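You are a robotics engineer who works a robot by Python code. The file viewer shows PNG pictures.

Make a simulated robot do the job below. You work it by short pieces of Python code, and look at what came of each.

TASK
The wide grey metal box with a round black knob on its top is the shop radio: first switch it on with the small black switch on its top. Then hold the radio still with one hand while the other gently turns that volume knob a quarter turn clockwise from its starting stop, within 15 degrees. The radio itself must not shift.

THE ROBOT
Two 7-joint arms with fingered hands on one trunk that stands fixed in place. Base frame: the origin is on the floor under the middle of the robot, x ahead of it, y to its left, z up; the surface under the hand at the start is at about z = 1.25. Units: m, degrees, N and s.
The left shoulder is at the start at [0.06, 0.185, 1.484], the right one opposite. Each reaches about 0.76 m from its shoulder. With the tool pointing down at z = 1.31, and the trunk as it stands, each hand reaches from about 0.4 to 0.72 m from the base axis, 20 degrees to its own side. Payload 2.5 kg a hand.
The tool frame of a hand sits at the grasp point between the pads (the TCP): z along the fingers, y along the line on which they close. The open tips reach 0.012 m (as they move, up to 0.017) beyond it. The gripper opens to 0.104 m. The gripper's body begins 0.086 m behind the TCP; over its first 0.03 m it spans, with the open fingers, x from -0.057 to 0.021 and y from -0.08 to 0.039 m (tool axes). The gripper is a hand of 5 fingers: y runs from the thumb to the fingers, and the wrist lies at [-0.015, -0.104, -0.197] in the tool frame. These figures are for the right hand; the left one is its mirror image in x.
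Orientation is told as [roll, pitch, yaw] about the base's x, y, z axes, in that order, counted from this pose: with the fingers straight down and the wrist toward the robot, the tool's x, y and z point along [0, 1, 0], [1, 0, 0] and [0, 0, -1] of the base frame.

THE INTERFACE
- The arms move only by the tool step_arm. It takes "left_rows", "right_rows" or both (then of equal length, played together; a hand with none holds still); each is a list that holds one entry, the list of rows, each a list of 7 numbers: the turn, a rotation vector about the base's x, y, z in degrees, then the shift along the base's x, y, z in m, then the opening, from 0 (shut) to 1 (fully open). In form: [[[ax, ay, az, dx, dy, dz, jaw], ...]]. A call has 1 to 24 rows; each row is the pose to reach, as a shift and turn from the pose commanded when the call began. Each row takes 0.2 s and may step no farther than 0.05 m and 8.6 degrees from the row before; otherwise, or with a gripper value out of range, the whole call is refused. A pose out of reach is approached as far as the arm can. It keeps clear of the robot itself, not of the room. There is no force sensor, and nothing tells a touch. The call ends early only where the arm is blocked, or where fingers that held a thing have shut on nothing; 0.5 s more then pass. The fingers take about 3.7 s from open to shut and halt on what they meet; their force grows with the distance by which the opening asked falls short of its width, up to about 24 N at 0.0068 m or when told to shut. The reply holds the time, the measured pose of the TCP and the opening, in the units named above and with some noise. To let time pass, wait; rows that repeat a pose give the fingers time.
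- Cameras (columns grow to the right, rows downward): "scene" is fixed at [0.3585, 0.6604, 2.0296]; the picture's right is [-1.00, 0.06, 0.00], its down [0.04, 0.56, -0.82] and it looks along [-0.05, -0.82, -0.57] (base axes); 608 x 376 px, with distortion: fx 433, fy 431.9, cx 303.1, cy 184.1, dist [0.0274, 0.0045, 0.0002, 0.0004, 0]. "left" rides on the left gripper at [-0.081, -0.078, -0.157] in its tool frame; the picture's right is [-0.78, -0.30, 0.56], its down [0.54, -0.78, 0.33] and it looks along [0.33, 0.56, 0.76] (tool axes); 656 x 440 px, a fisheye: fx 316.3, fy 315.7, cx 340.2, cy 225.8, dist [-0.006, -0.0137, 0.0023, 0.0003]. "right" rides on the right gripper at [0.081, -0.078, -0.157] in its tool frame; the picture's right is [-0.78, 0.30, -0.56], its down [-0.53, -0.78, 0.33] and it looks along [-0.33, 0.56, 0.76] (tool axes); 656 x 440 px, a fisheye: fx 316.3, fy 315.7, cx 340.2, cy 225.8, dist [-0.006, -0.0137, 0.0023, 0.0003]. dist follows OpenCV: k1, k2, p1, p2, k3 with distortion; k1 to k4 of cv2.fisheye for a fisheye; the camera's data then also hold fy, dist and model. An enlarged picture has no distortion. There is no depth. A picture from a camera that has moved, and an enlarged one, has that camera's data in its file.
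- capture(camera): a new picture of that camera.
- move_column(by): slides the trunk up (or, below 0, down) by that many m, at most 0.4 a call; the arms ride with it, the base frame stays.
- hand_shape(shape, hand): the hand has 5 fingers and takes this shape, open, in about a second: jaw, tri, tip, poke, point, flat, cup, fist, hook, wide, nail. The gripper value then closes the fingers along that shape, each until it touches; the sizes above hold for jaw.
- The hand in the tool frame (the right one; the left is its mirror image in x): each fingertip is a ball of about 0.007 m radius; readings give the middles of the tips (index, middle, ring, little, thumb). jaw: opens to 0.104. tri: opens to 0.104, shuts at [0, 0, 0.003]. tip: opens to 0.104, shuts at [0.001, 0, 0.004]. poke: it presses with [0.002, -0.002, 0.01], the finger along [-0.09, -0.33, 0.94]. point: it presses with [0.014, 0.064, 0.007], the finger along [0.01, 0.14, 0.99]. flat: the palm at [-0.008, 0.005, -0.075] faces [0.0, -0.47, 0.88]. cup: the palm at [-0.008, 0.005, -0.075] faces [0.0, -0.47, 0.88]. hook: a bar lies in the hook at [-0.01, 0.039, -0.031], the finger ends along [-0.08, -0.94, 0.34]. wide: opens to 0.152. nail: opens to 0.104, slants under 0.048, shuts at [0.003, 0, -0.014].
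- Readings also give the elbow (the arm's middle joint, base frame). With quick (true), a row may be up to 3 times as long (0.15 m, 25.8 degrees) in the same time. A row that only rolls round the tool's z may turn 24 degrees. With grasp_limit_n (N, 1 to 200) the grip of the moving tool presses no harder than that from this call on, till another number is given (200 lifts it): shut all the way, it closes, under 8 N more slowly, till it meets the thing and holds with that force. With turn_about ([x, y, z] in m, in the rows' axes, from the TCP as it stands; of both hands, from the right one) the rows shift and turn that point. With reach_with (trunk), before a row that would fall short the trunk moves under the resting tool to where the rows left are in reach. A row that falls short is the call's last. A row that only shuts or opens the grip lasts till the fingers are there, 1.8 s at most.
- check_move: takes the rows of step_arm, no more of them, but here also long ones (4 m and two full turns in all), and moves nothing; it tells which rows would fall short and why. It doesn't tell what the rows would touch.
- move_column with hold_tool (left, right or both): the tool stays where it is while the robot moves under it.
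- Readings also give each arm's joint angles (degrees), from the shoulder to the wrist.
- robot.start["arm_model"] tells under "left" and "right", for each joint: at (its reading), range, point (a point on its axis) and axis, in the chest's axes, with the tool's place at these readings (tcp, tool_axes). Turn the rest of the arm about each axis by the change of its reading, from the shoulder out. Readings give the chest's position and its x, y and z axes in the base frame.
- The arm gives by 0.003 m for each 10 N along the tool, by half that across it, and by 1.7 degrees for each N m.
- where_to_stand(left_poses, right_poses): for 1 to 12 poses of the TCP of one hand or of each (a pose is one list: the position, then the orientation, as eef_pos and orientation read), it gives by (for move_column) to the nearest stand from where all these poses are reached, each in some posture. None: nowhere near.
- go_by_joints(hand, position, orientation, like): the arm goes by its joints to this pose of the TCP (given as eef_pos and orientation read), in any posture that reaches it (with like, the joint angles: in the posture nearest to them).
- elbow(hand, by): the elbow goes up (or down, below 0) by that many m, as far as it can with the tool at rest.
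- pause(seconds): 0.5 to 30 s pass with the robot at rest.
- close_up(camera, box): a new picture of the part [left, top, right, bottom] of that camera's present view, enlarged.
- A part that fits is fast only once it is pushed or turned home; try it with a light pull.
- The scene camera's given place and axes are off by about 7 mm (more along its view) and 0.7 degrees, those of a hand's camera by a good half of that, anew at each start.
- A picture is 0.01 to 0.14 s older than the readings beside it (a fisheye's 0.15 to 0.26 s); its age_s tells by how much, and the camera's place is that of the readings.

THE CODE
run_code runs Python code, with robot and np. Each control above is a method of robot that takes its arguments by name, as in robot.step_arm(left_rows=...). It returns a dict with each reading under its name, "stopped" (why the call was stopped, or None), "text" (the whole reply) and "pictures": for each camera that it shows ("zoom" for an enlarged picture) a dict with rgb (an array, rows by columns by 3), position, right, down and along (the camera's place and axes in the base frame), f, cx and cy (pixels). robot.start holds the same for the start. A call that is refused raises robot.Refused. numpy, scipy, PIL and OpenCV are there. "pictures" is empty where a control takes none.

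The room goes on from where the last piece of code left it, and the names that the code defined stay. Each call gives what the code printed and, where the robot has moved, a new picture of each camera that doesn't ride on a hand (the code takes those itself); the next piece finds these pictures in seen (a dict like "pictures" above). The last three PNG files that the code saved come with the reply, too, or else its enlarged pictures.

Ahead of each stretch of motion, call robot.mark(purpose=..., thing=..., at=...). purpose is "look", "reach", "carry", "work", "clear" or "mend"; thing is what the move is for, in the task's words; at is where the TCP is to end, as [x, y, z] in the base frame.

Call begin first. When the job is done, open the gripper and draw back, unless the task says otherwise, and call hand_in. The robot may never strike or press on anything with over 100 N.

Request:
begin()

```text
The code runs in /workdir/runs/start0.
t: 0.0
left_eef_pos: [0.3507, 0.1564, 1.6623]
left_orientation: [0.0, -0.1, 0.1]
left_gripper_width: 0.1035
left_shape: jaw
left_fingertips: [[-0.0063, 0.0588, 0.0029], [0.0114, 0.059, 0.0044], [0.0279, 0.0601, 0.0003], [0.0428, 0.0564, -0.019], [-0.0001, -0.0593, 0.0014]]
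left_joint angles: [145.0, 38.7, -76.8, 84.4, 102.8, -115.2, 50.4]
left_elbow: [0.1835, 0.3394, 1.6689]
right_eef_pos: [0.424, -0.1307, 1.6625]
right_orientation: [0.0, -0.1, 0.0]
right_gripper_width: 0.1036
right_shape: jaw
right_fingertips: [[0.0061, 0.0576, 0.0028], [-0.0109, 0.0589, 0.004], [-0.0284, 0.0585, -0.0003], [-0.0425, 0.0573, -0.0192], [0.0004, -0.0589, 0.0018]]
right_joint angles: [140.1, 28.7, -80.4, 69.8, -84.4, 108.7, -137.0]
right_elbow: [0.2181, -0.3004, 1.6749]
trunk travel left (down, up): [-0.879, 0.061]
chest position: [-0.0002, 0.0003, 1.4846]
chest axes: [[1.0, 0.0, 0.0], [0.0, 1.0, 0.0], [0.0, 0.0, 1.0]]
at 0 s; pictures: scene
```

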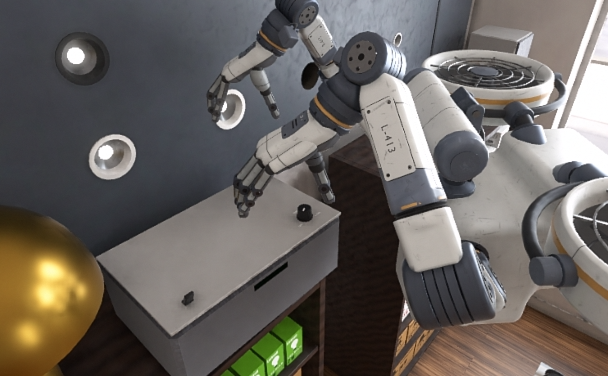

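```python
from PIL import Image
import json
print(robot.start.keys())
print(robot.start['arm_model'])
def save(p,name,scale=1):
    im=Image.fromarray(p['rgb'])
    if scale!=1: im=im.resize((int(im.width*scale),int(im.height*scale)),Image.LANCZOS)
    im.save(name)
S0=robot.start['pictures']['scene']
print({k:v for k,v in S0.items() if k!='rgb'})
L0=robot.capture(camera='left')['pictures']['left']
R0=robot.capture(camera='right')['pictures']['right']
print({k:v for k,v in L0.items() if k!='rgb'})
save(S0,'s.png',2);save(L0,'l.png',2);save(R0,'r.png',2)
```

```text
dict_keys(['stopped', 'text', 't', 'left_eef_pos', 'left_orientation', 'left_gripper_width', 'left_shape', 'left_fingertips', 'left_joint angles', 'left_elbow', 'right_eef_pos', 'right_orientation', 'right_gripper_width', 'right_shape', 'right_fingertips', 'right_joint angles', 'right_elbow', 'trunk travel left (down, up)', 'chest position', 'chest axes', 'pictures', 'arm_model'])
{'left': {'at': [144.97, 38.7, -76.83, 84.44, 102.84, -115.17, 50.4], 'range': [[-66.0, 170.0], [-23.0, 147.0], [-147.0, 147.0], [2.0, 144.0], [-164.0, 164.0], [-115.0, 115.0], [-172.0, 172.0]], 'point': [[0.06, 0.1262, 0.0], [0.06, 0.185, 0.0], [0.0963, 0.2356, 0.0518], [0.1842, 0.3386, 0.1851], [0.2099, 0.2946, 0.2539], [0.2462, 0.1716, 0.3756], [0.2793, 0.1716, 0.3316]], 'axis': [[0.0, -1.0, 0.0], [-0.8188, 0.0, 0.574], [-0.448, -0.6252, -0.6391], [0.8791, -0.1778, -0.4423], [-0.2056, 0.6958, -0.6882], [-0.6148, -0.639, -0.4624], [-0.6018, 0.001, 0.7987]], 'slides': [False, False, False, False, False, False, False], 'tcp': [0.3507, 0.1563, 0.1783], 'tool_axes': [[-0.001, 1.0, -0.002], [1.0, 0.001, -0.0001], [-0.0001, -0.002, -1.0]]}, 'right': {'at': [140.11, 28.74, -80.43, 69.78, -84.39, 108.68, -137.03], 'range': [[-66.0, 170.0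], [-23.0, 147.0], [-147.0, 147.0], [2.0, 144.0], [-164.0, 164.0], [-115.0, 115.0], [-172.0, 172.0]], 'point': [[0.06, -0.1262, 0.0], [0.06, -0.185, 0.0], [0.1055, -0.224, 0.0545], [0.2153, -0.2975, 0.191], [0.2546, -0.2589, 0.2565], [0.3183, -0.1448, 0.3756], [0.3515, -0.1448, 0.3318]], 'axis': [[0.0, -1.0, 0.0], [0.7672, 0.0, -0.6414], [0.5623, -0.4808, 0.6727], [-0.8078, -0.1457, 0.5711], [0.3601, 0.6451, 0.6739], [-0.5434, 0.7323, -0.4106], [0.6031, 0.0002, -0.7977]], 'slides': [False, False, False, False, False, False, False], 'tcp': [0.4231, -0.1297, 0.1786], 'tool_axes': [[0.0005, 1.0, 0.0007], [1.0, -0.0005, 0.0016], [0.0016, 0.0007, -1.0]]}}
{'position': array([0.3585, 0.6604, 2.0296]), 'right': array([-0.998 ,  0.0624,  0.    ]), 'down': array([ 0.0353,  0.5645, -0.8247]), 'along': array([-0.0515, -0.823 , -0.5656]), 'f': 433.0, 'cx': 303.1, 'cy': 184.1, 'fy': 431.9, 'dist': array([0.0274, 0.0045, 0.0002, 0.0004, 0.    ]), 'model': 'radial', 'age_s': 0.09}
{'position': array([0.2732, 0.0769, 1.8199]), 'right': array([-0.2939, -0.7775, -0.5561]), 'down': array([-0.7783,  0.5323, -0.3329]), 'along': array([ 0.5548,  0.335 , -0.7615]), 'f': 316.3, 'cx': 340.2, 'cy': 225.8, 'fy': 315.7, 'dist': array([-0.006 , -0.0137,  0.0023,  0.0003]), 'model': 'fisheye', 'age_s': 0.242}
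at 0 s; pictures: s.png, l.png, r.png
```

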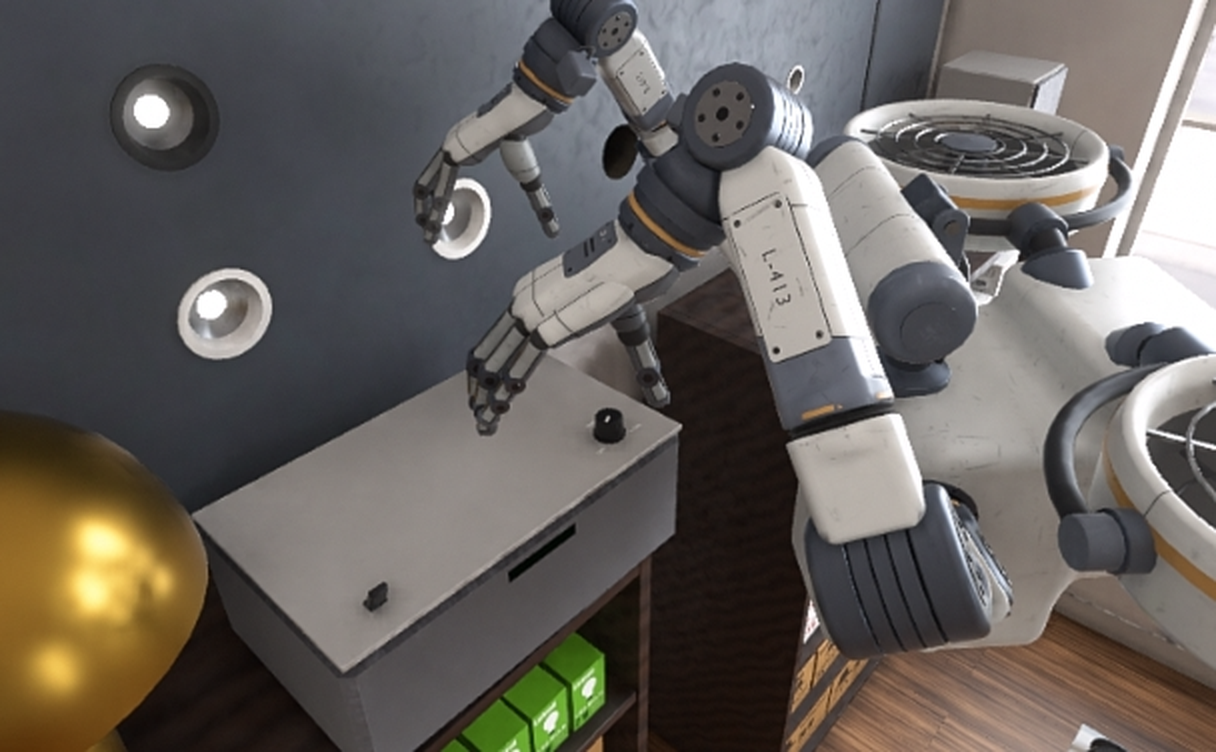

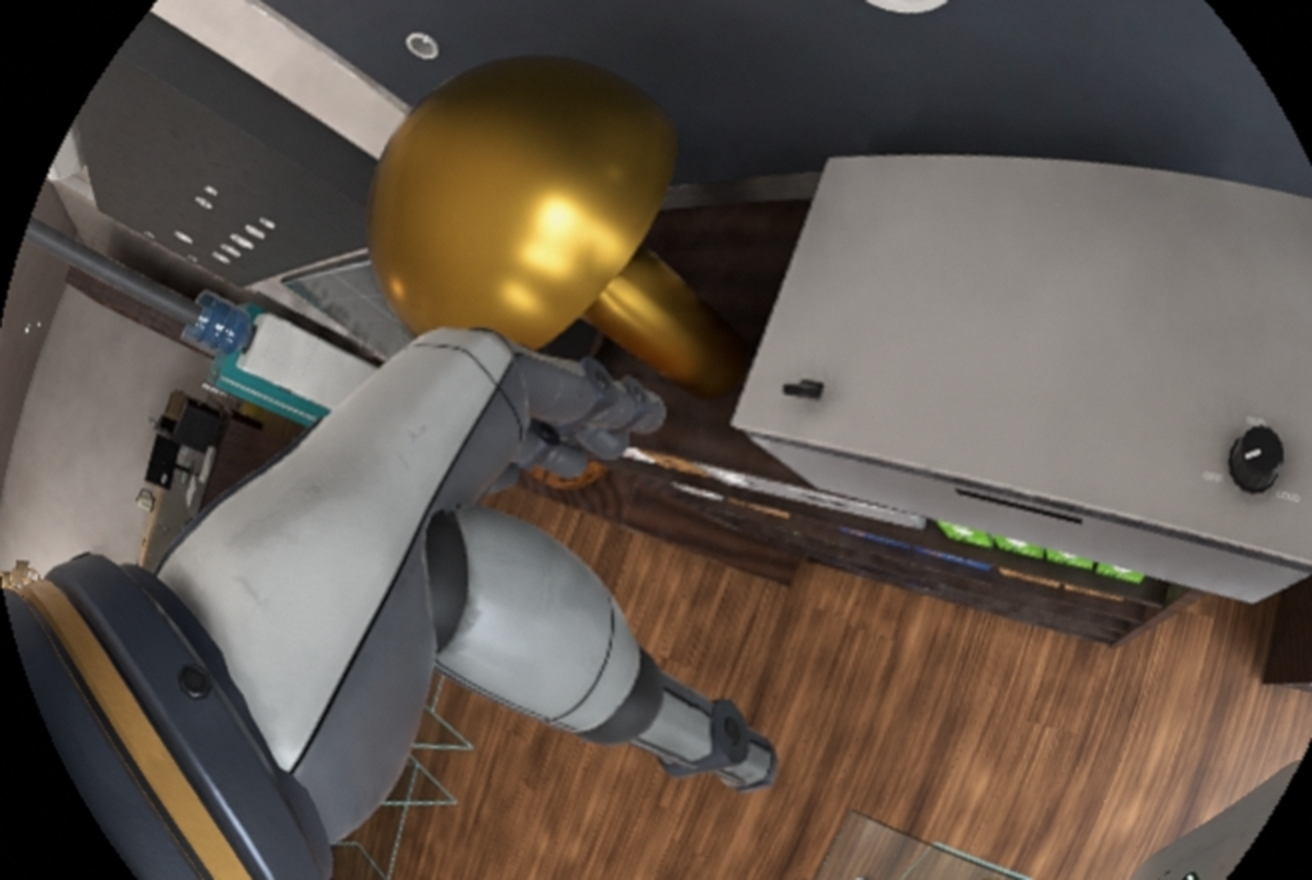

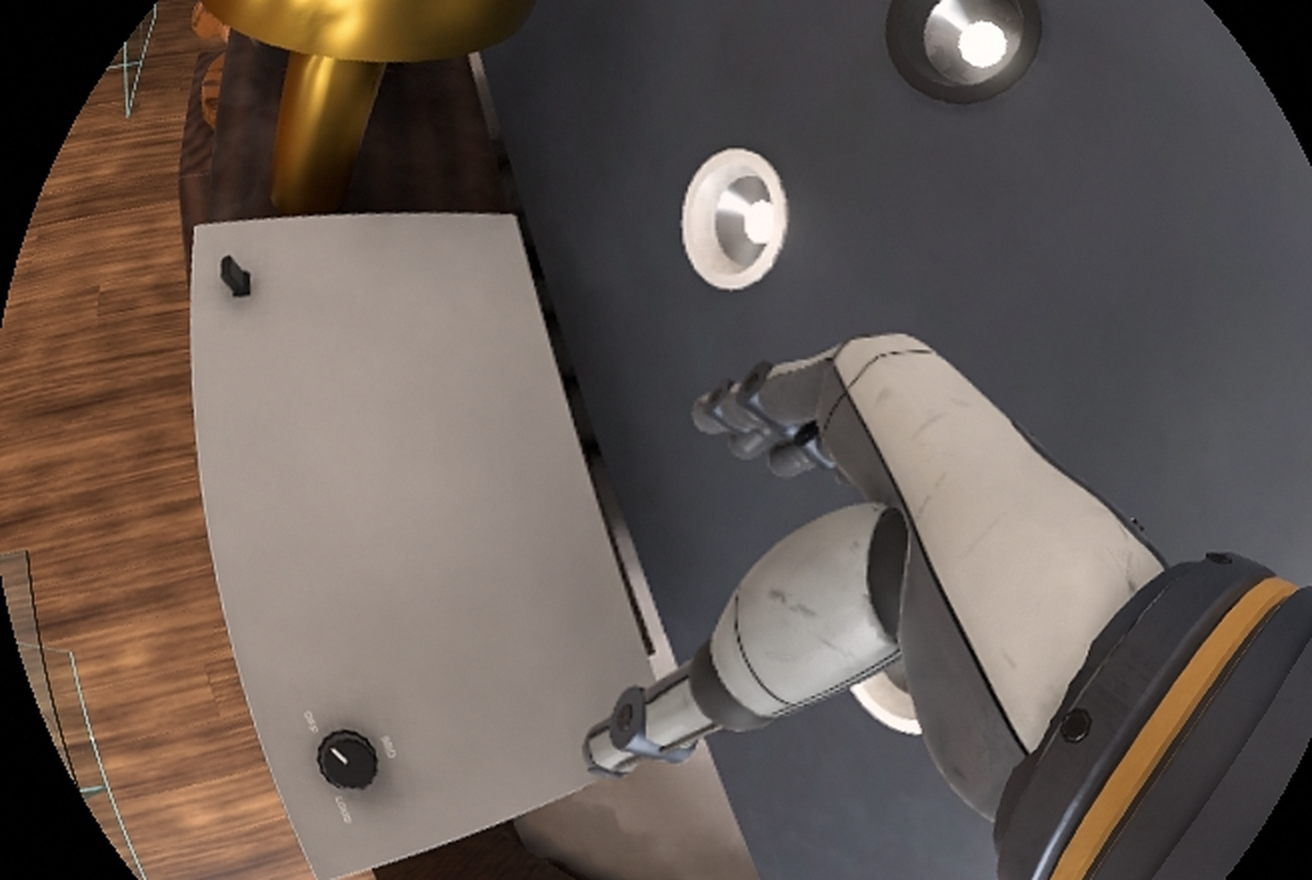

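```python
def zoom(cam,cx,cy,hw,hh=None):
    hh=hh or hw*0.67
    r=robot.close_up(camera=cam,box=[int(cx-hw),int(cy-hh),int(cx+hw),int(cy+hh)])
    return r['pictures']['zoom']
zs=zoom('scene',188,299,30); zl=zoom('left',402,194,30); zr=zoom('right',118,138,30)
print({k:v for k,v in zs.items() if k!='rgb'}, zs['rgb'].shape)
save(zs,'s.png',1.5);save(zl,'l.png',1.5);save(zr,'r.png',1.5)
```

```text
{'position': array([0.3585, 0.6604, 2.0296]), 'right': array([-0.998 ,  0.0624,  0.    ]), 'down': array([ 0.0353,  0.5645, -0.8247]), 'along': array([-0.0515, -0.823 , -0.5656]), 'f': 3993.2, 'cx': 1361.3, 'cy': -864.6, 'age_s': 0.09} (378, 608, 3)
at 0 s; pictures: s.png, l.png, r.png
```

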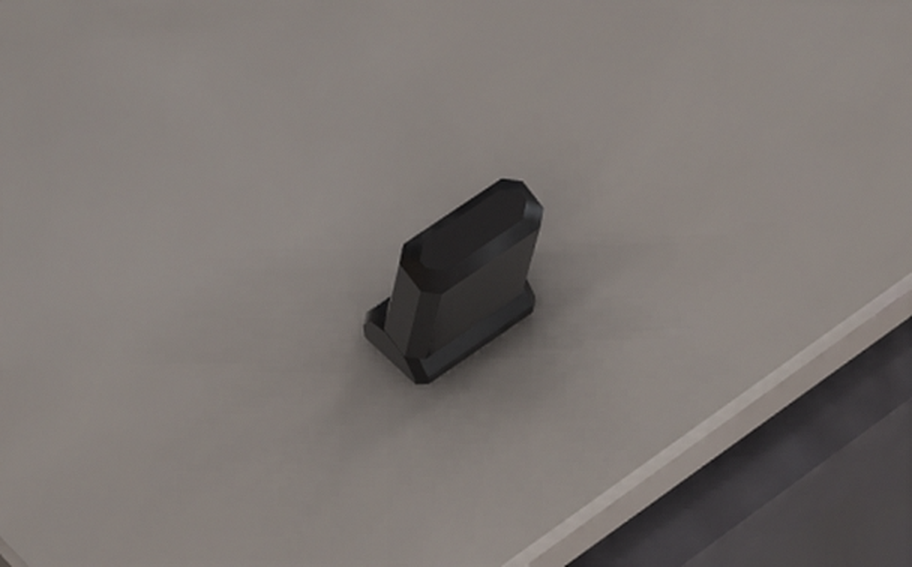

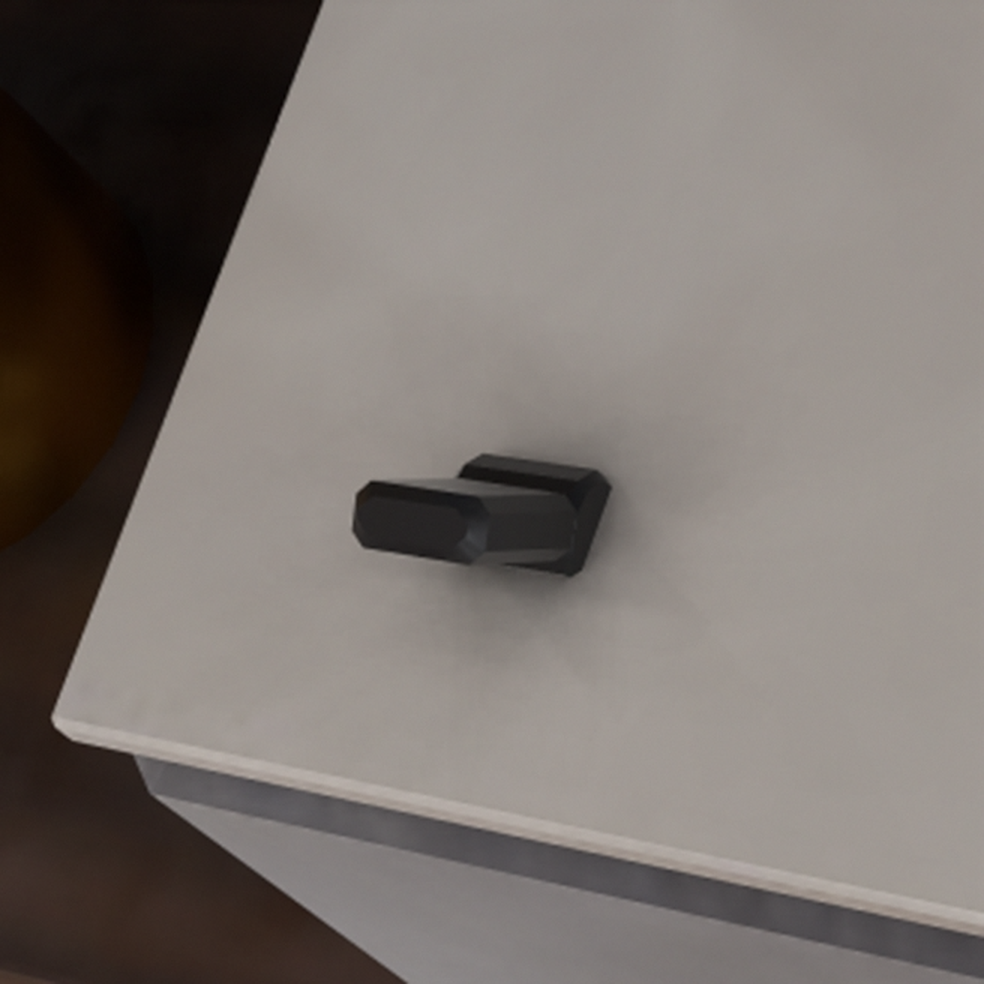

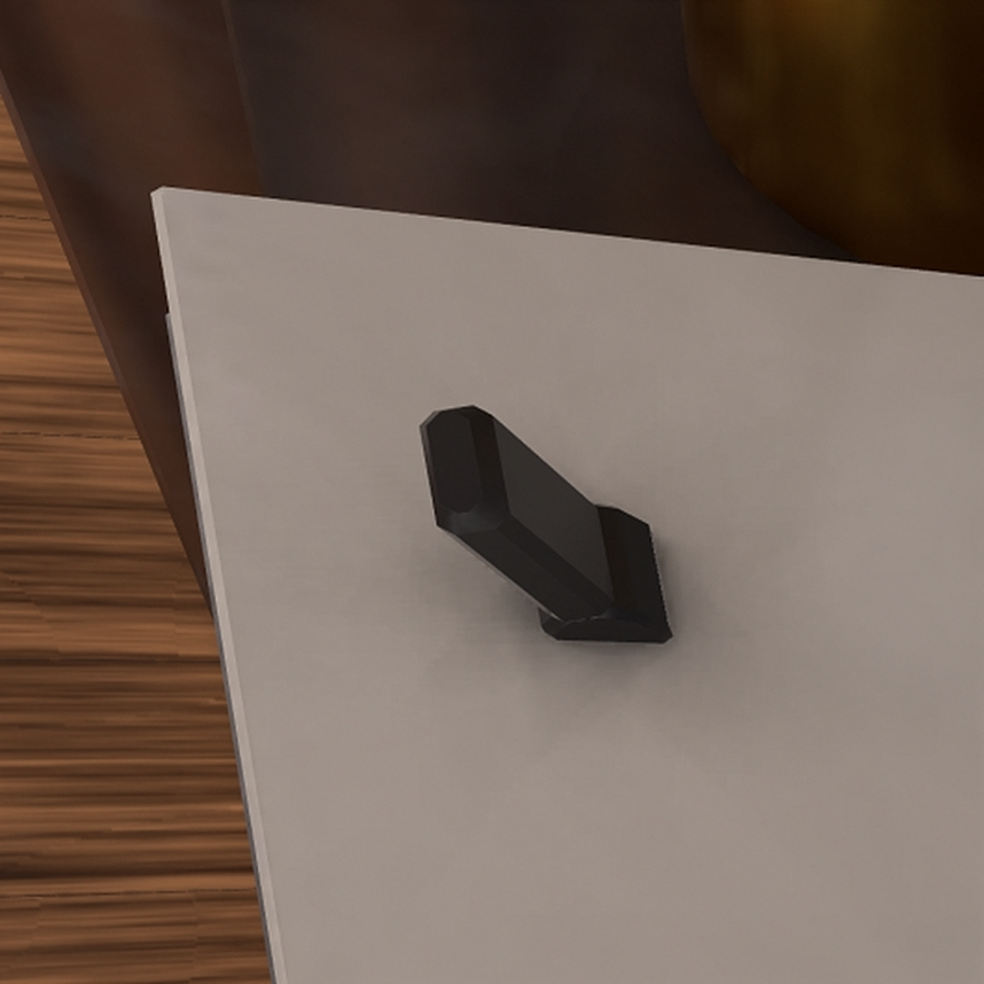

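```python
ks=zoom('scene',304,213,30); kl=zoom('left',626,230,29); kr=zoom('right',174,381,40,40)
for z in (zl,zr,ks,kl,kr): print({k:v for k,v in z.items() if k!='rgb'}, z['rgb'].shape)
save(ks,'s.png',1.5);save(kl,'l.png',1.5);save(kr,'r.png',1.5)
```

```text
{'position': array([0.2732, 0.0769, 1.8199]), 'right': array([-0.2939, -0.7775, -0.5561]), 'down': array([-0.7783,  0.5323, -0.3329]), 'along': array([ 0.5548,  0.335 , -0.7615]), 'f': 2447.2, 'cx': -165.3, 'cy': 586.4, 'age_s': 0.242} (656, 656, 3)
{'position': array([ 0.3441, -0.0483,  1.8196]), 'right': array([ 0.2938, -0.7771,  0.5565]), 'down': array([-0.7779, -0.5328, -0.3333]), 'along': array([ 0.5555, -0.335 , -0.761 ]), 'f': 1662.9, 'cx': 1841.6, 'cy': 935.5, 'age_s': 0.177} (656, 656, 3)
{'position': array([0.3585, 0.6604, 2.0296]), 'right': array([-0.998 ,  0.0624,  0.    ]), 'down': array([ 0.0353,  0.5645, -0.8247]), 'along': array([-0.0515, -0.823 , -0.5656]), 'f': 3977.4, 'cx': 295.7, 'cy': -72.9, 'age_s': 0.09} (378, 608, 3)
{'position': array([0.2732, 0.0769, 1.8199]), 'right': array([-0.2939, -0.7775, -0.5561]), 'down': array([-0.7783,  0.5323, -0.3329]), 'along': array([ 0.5548,  0.335 , -0.7615]), 'f': 1217.5, 'cx': -1304.0, 'cy': 304.7, 'age_s': 0.242} (656, 656, 3)
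{'position': array([ 0.3441, -0.0483,  1.8196]), 'right': array([ 0.2938, -0.7771,  0.5565]), 'down': array([-0.7779, -0.5328, -0.3333]), 'along': array([ 0.5555, -0.335 , -0.761 ]), 'f': 1340.9, 'cx': 1251.9, 'cy': -538.4, 'age_s': 0.177} (656, 656, 3)
at 0 s; pictures: s.png, l.png, r.png
```

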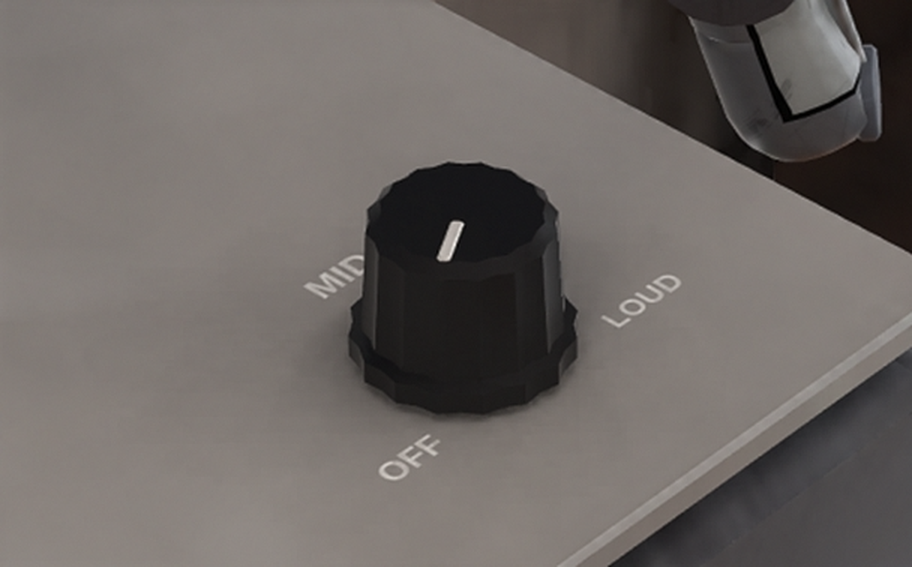

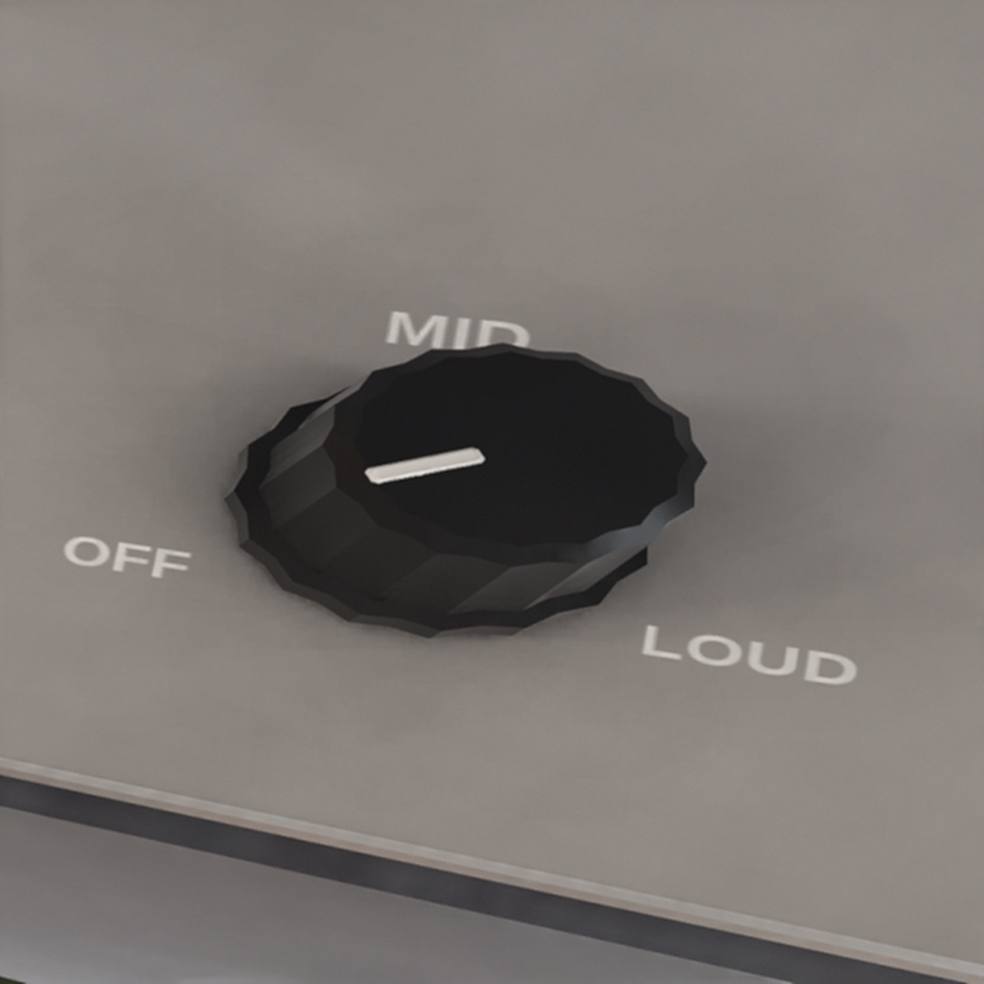

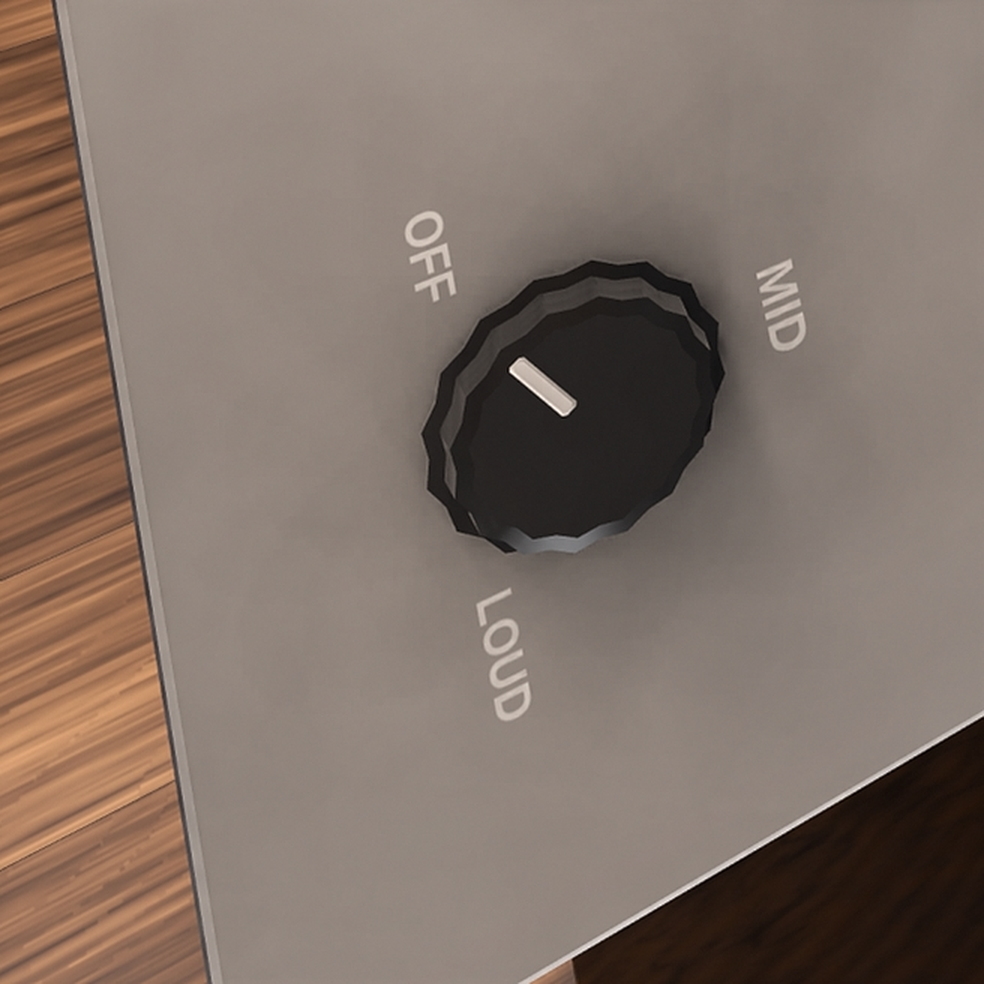

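```python
import cv2
from scipy.spatial.transform import Rotation as Rot
np.set_printoptions(precision=4,suppress=True)
def ray(p,u,v):
    K=np.array([[p['f'],0,p['cx']],[0,p.get('fy',p['f']),p['cy']],[0,0,1]],float)
    pt=np.array([[[u,v]]],float)
    m=p.get('model')
    if m=='fisheye': x,y=cv2.fisheye.undistortPoints(pt,K,np.array(p['dist'],float).reshape(4,1))[0,0]
    elif m=='radial': x,y=cv2.undistortPoints(pt,K,np.array(p['dist'],float))[0,0]
    else: x,y=(u-p['cx'])/p['f'],(v-p['cy'])/p['f']
    d=x*np.array(p['right'])+y*np.array(p['down'])+np.array(p['along'])
    return np.array(p['position'],float),d/np.linalg.norm(d)
def proj(p,X):
    X=np.atleast_2d(X)-np.array(p['position'])
    M=np.array([p['right'],p['down'],p['along']]).T
    c=np.linalg.solve(M,X.T).T
    K=np.array([[p['f'],0,p['cx']],[0,p.get('fy',p['f']),p['cy']],[0,0,1]],float)
    m=p.get('model')
    if m=='fisheye': return cv2.fisheye.projectPoints(c.reshape(-1,1,3).copy(),np.zeros(3),np.zeros(3),K,np.array(p['dist'],float))[0].reshape(-1,2)
    return cv2.projectPoints(c.reshape(-1,1,3).copy(),np.zeros(3),np.zeros(3),K,np.array(p['dist'],float) if m else np.zeros(5))[0].reshape(-1,2)
def tri(obs):
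    A=np.zeros((3,3));b=np.zeros(3);rs=[]
    for p,u,v,s in obs:
        o,d=ray(p,(u+.5)/s-.5,(v+.5)/s-.5);P=np.eye(3)-np.outer(d,d);A+=P;b+=P@o;rs.append((o,P))
    X=np.linalg.solve(A,b)
    return X,np.array([np.linalg.norm(P@(X-o)) for o,P in rs])
def onz(p,u,v,s,z):
    o,d=ray(p,(u+.5)/s-.5,(v+.5)/s-.5);return o+d*(z-o[2])/d[2]
F={
'ptr_in':[(ks,457,223,1.5),(kl,481,455,1.5),(kr,571,409,1.5)],
'ptr_out':[(ks,444,259,1.5),(kl,369,475,1.5),(kr,516,364,1.5)],
'OFF':[(ks,409,458,1.5),(kl,127,558,1.5),(kr,430,257,1.5)],
'LOUD':[(ks,643,301,1.5),(kl,749,656,1.5),(kr,503,655,1.5)],
'swtop':[(zs,472,226,1.5),(zl,413,523,1.5),(zr,454,462,1.5)],
'cFL':[(S0,343,672,2),(zl,55,716,1.5),(zr,160,189,1.5)],
'cBL':[(S0,193,515,2),(L0,829,157,2),(R0,516,214,2)],
'cFR':[(S0,682,426,2),(R0,318,882,2)],
}
for k,o in F.items():
    print(k,*tri(o), ' hands:',*(tri(o[1:]) if len(o)>2 else []), ' S+R', tri([o[0],o[-1]])[0])
```

```text
ptr_in [ 0.3124 -0.0927  1.4496] [0.0034 0.0034 0.0028]  hands: [ 0.3138 -0.0904  1.4602] [0.0017 0.0017]  S+R [ 0.3119 -0.0909  1.4489]
ptr_out [ 0.3153 -0.083   1.4499] [0.0036 0.0032 0.0026]  hands: [ 0.3168 -0.0811  1.4599] [0.0014 0.0014]  S+R [ 0.3147 -0.0814  1.4492]
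OFF [ 0.3218 -0.067   1.4226] [0.0034 0.0029 0.0028]  hands: [ 0.3231 -0.0657  1.4317] [0.0016 0.0016]  S+R [ 0.3213 -0.0653  1.4223]
LOUD [ 0.281  -0.1055  1.4218] [0.0033 0.0036 0.0033]  hands: [ 0.2833 -0.1026  1.4337] [0.0021 0.0021]  S+R [ 0.2807 -0.1034  1.4214]
swtop [0.5262 0.1397 1.4523] [0.0045 0.0025 0.0024]  hands: [0.5306 0.1406 1.4493] [0.0007 0.0007]  S+R [0.5255 0.1392 1.4508]
cFL [0.5515 0.1995 1.4239] [0.0063 0.0034 0.0033]  hands: [0.5571 0.201  1.4207] [0.0007 0.0007]  S+R [0.5506 0.1992 1.4219]
cBL [0.7341 0.0034 1.4285] [0.0097 0.006  0.0038]  hands: [0.7364 0.0019 1.4327] [0.0013 0.0013]  S+R [0.7335 0.0033 1.4248]
cFR [ 0.2278 -0.105   1.4201] [0.0028 0.0028]  hands:  S+R [ 0.2278 -0.105   1.4201]
at 0 s; pictures: none, as the robot has not moved
```

```python
Z={}
Z['sFL']=zoom('scene',172,336,24);Z['sBL']=zoom('scene',100,258,24);Z['sFR']=zoom('scene',338,214,24);Z['sBR']=zoom('scene',273,177,24)
Z['lBL']=zoom('left',415,79,20,20);Z['rBL']=zoom('right',258,107,20,20)
Z['rFR']=zoom('right',162,420,19,19)
def mosaic(ps,name,cols=2,s=1):
    h=max(p['rgb'].shape[0] for p in ps);w=max(p['rgb'].shape[1] for p in ps)
    rows=(len(ps)+cols-1)//cols
    M=np.zeros((rows*h,cols*w,3),np.uint8)
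    for i,p in enumerate(ps):
        a=p['rgb'];M[(i//cols)*h:(i//cols)*h+a.shape[0],(i%cols)*w:(i%cols)*w+a.shape[1]]=a
    save({'rgb':M},name,s)
mosaic([Z['sFL'],Z['sBL'],Z['sFR'],Z['sBR']],'s.png')
mosaic([Z['lBL'],Z['rBL']],'l.png')
Z['sLh']=zoom('scene',285,185,70);Z['sRh']=zoom('scene',245,95,55)
mosaic([Z['sLh'],Z['sRh']],'r.png',1,1.6)
```

```text
at 0 s; pictures: s.png, l.png, r.png
```

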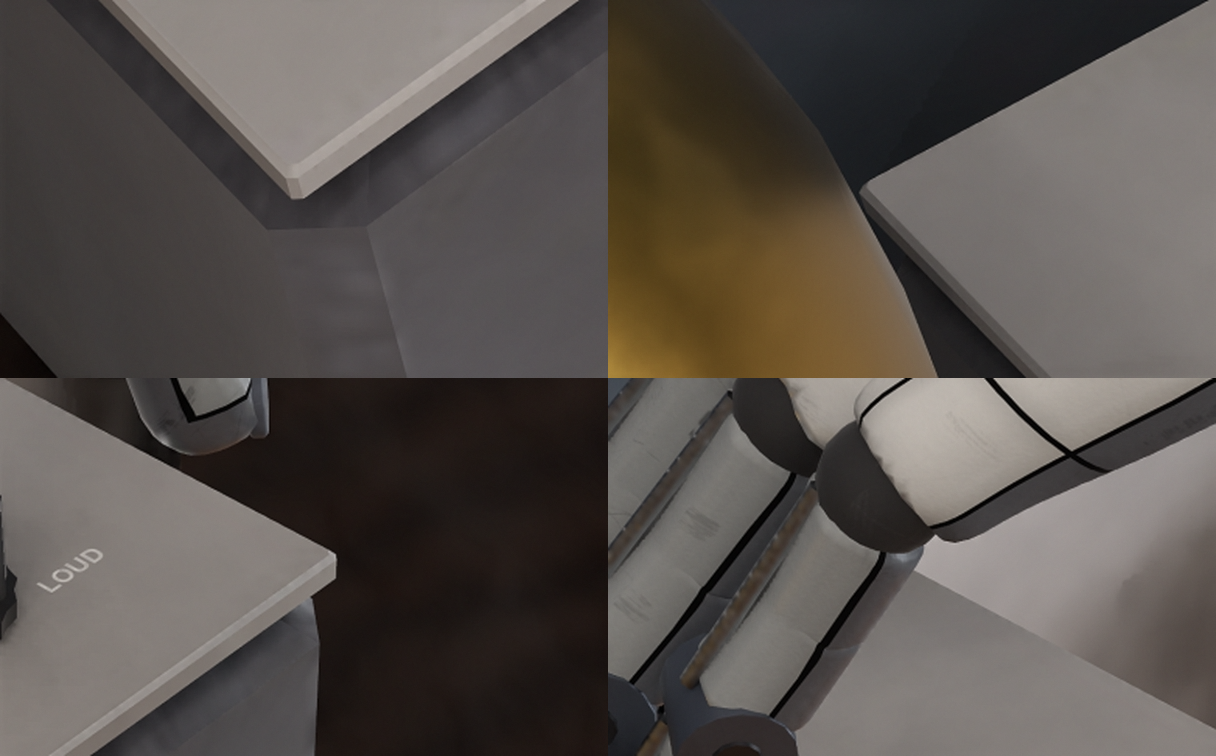

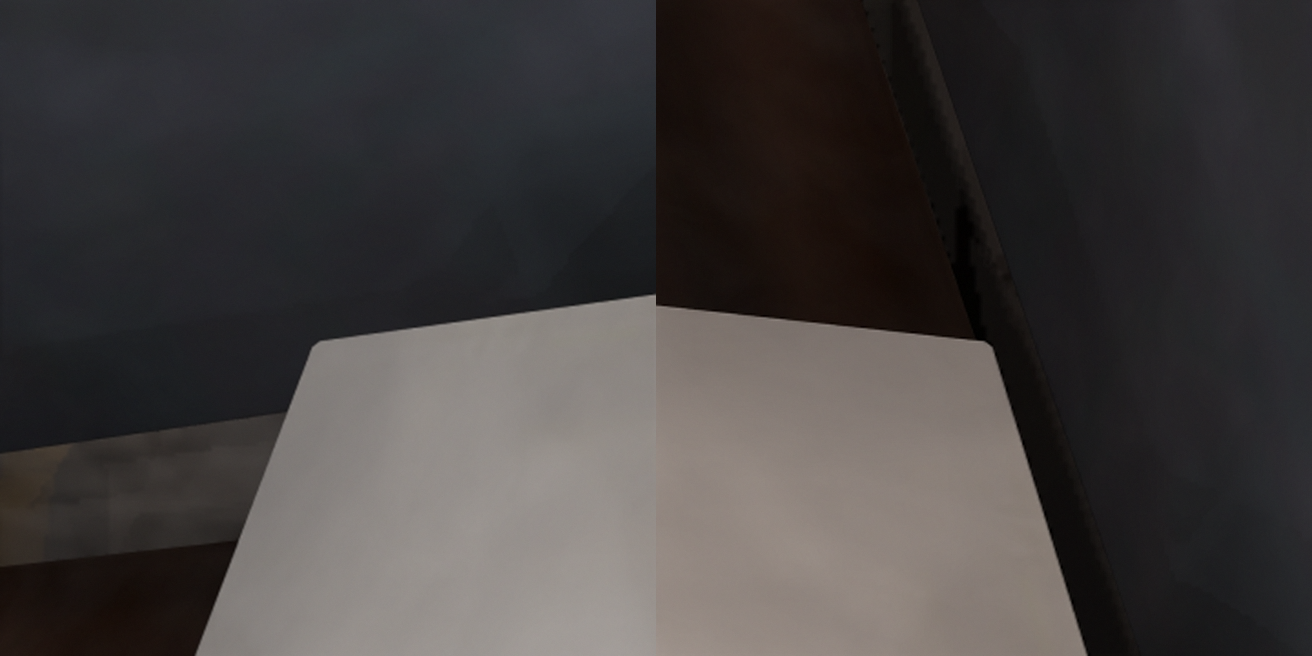

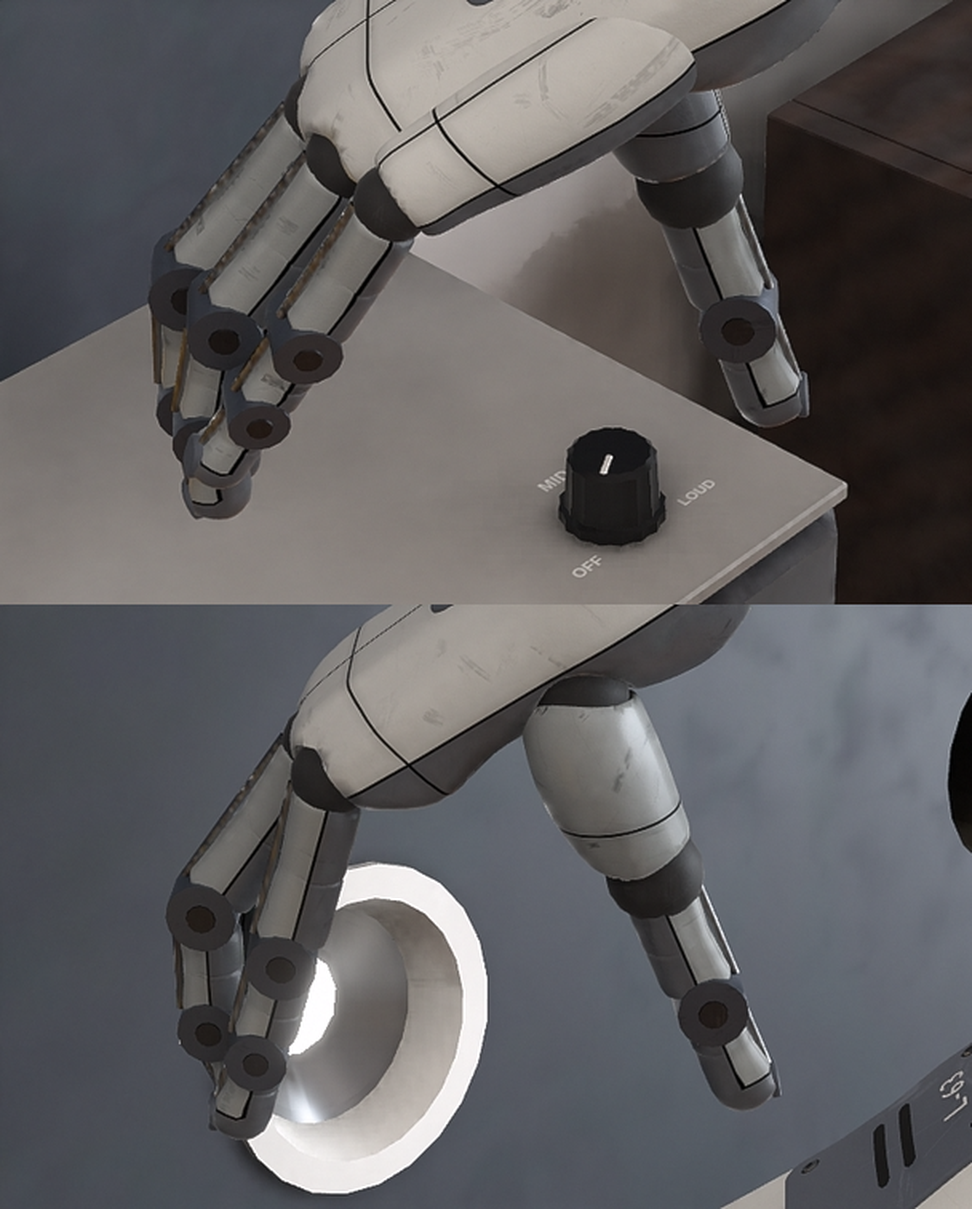

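```python
R_0=np.array([[0,1,0],[1,0,0],[0,0,-1.]]).T
def Rof(o): return Rot.from_euler('xyz',o,degrees=True).as_matrix()@R_0
def oof(R): return Rot.from_matrix(R@R_0.T).as_euler('xyz',degrees=True)
def tips(st,h): return np.array(st[h+'_eef_pos'])+np.array(st[h+'_fingertips'])@Rof(st[h+'_orientation']).T
def overlay(p,X,r=0.007):
    a=p['rgb'].copy()
    for x in np.atleast_2d(X):
        d=x-p['position'];d/=np.linalg.norm(d);e1=np.cross(d,[0,0,1.]);e1/=np.linalg.norm(e1);e2=np.cross(d,e1)
        th=np.linspace(0,2*np.pi,40)
        uv=proj(p,x+r*(np.outer(np.cos(th),e1)+np.outer(np.sin(th),e2)))
        cv2.polylines(a,[np.round(uv).astype(np.int32)],True,(0,255,0),1)
        c=proj(p,x)[0];cv2.circle(a,(int(round(c[0])),int(round(c[1]))),1,(255,0,0),-1)
    return {'rgb':a}
st0=robot.start
Z['lT']=zoom('left',370,378,30,30);Z['lI']=zoom('left',312,208,30,30)
Z['rT']=zoom('right',310,370,30,30);Z['rI']=zoom('right',368,208,30,30)
mosaic([overlay(Z['sLh'],tips(st0,'left')),overlay(Z['sRh'],tips(st0,'right'))],'s.png',1,1.6)
mosaic([overlay(Z['lT'],tips(st0,'left')),overlay(Z['lI'],tips(st0,'left')),overlay(Z['rT'],tips(st0,'right')),overlay(Z['rI'],tips(st0,'right'))],'l.png',2)
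for k,h in [('sLh','left'),('sRh','right'),('lT','left'),('lI','left'),('rT','right'),('rI','right')]: print(k,proj(Z[k],tips(st0,h)).round(1).tolist())
```

```text
sLh [[145.3, 240.2], [142.7, 273.5], [136.4, 293.4], [141.1, 274.3], [476.4, 234.9]]
sRh [[150.3, 299.2], [151.8, 283.0], [156.3, 253.6], [157.7, 193.8], [458.0, 282.6]]
lT [[-23.7, -1134.8], [-159.3, -1025.8], [-318.8, -955.9], [-574.2, -905.2], [395.7, 271.9]]
lI [[463.9, 318.3], [328.3, 427.3], [168.8, 497.2], [-86.6, 547.9], [883.3, 1725.0]]
rT [[710.7, -1046.2], [844.0, -952.1], [1008.0, -865.5], [1259.1, -839.9], [308.8, 324.3]]
rI [[226.3, 325.4], [359.6, 419.5], [523.6, 506.1], [774.7, 531.7], [-175.6, 1695.9]]
at 0 s; pictures: s.png, l.png
```

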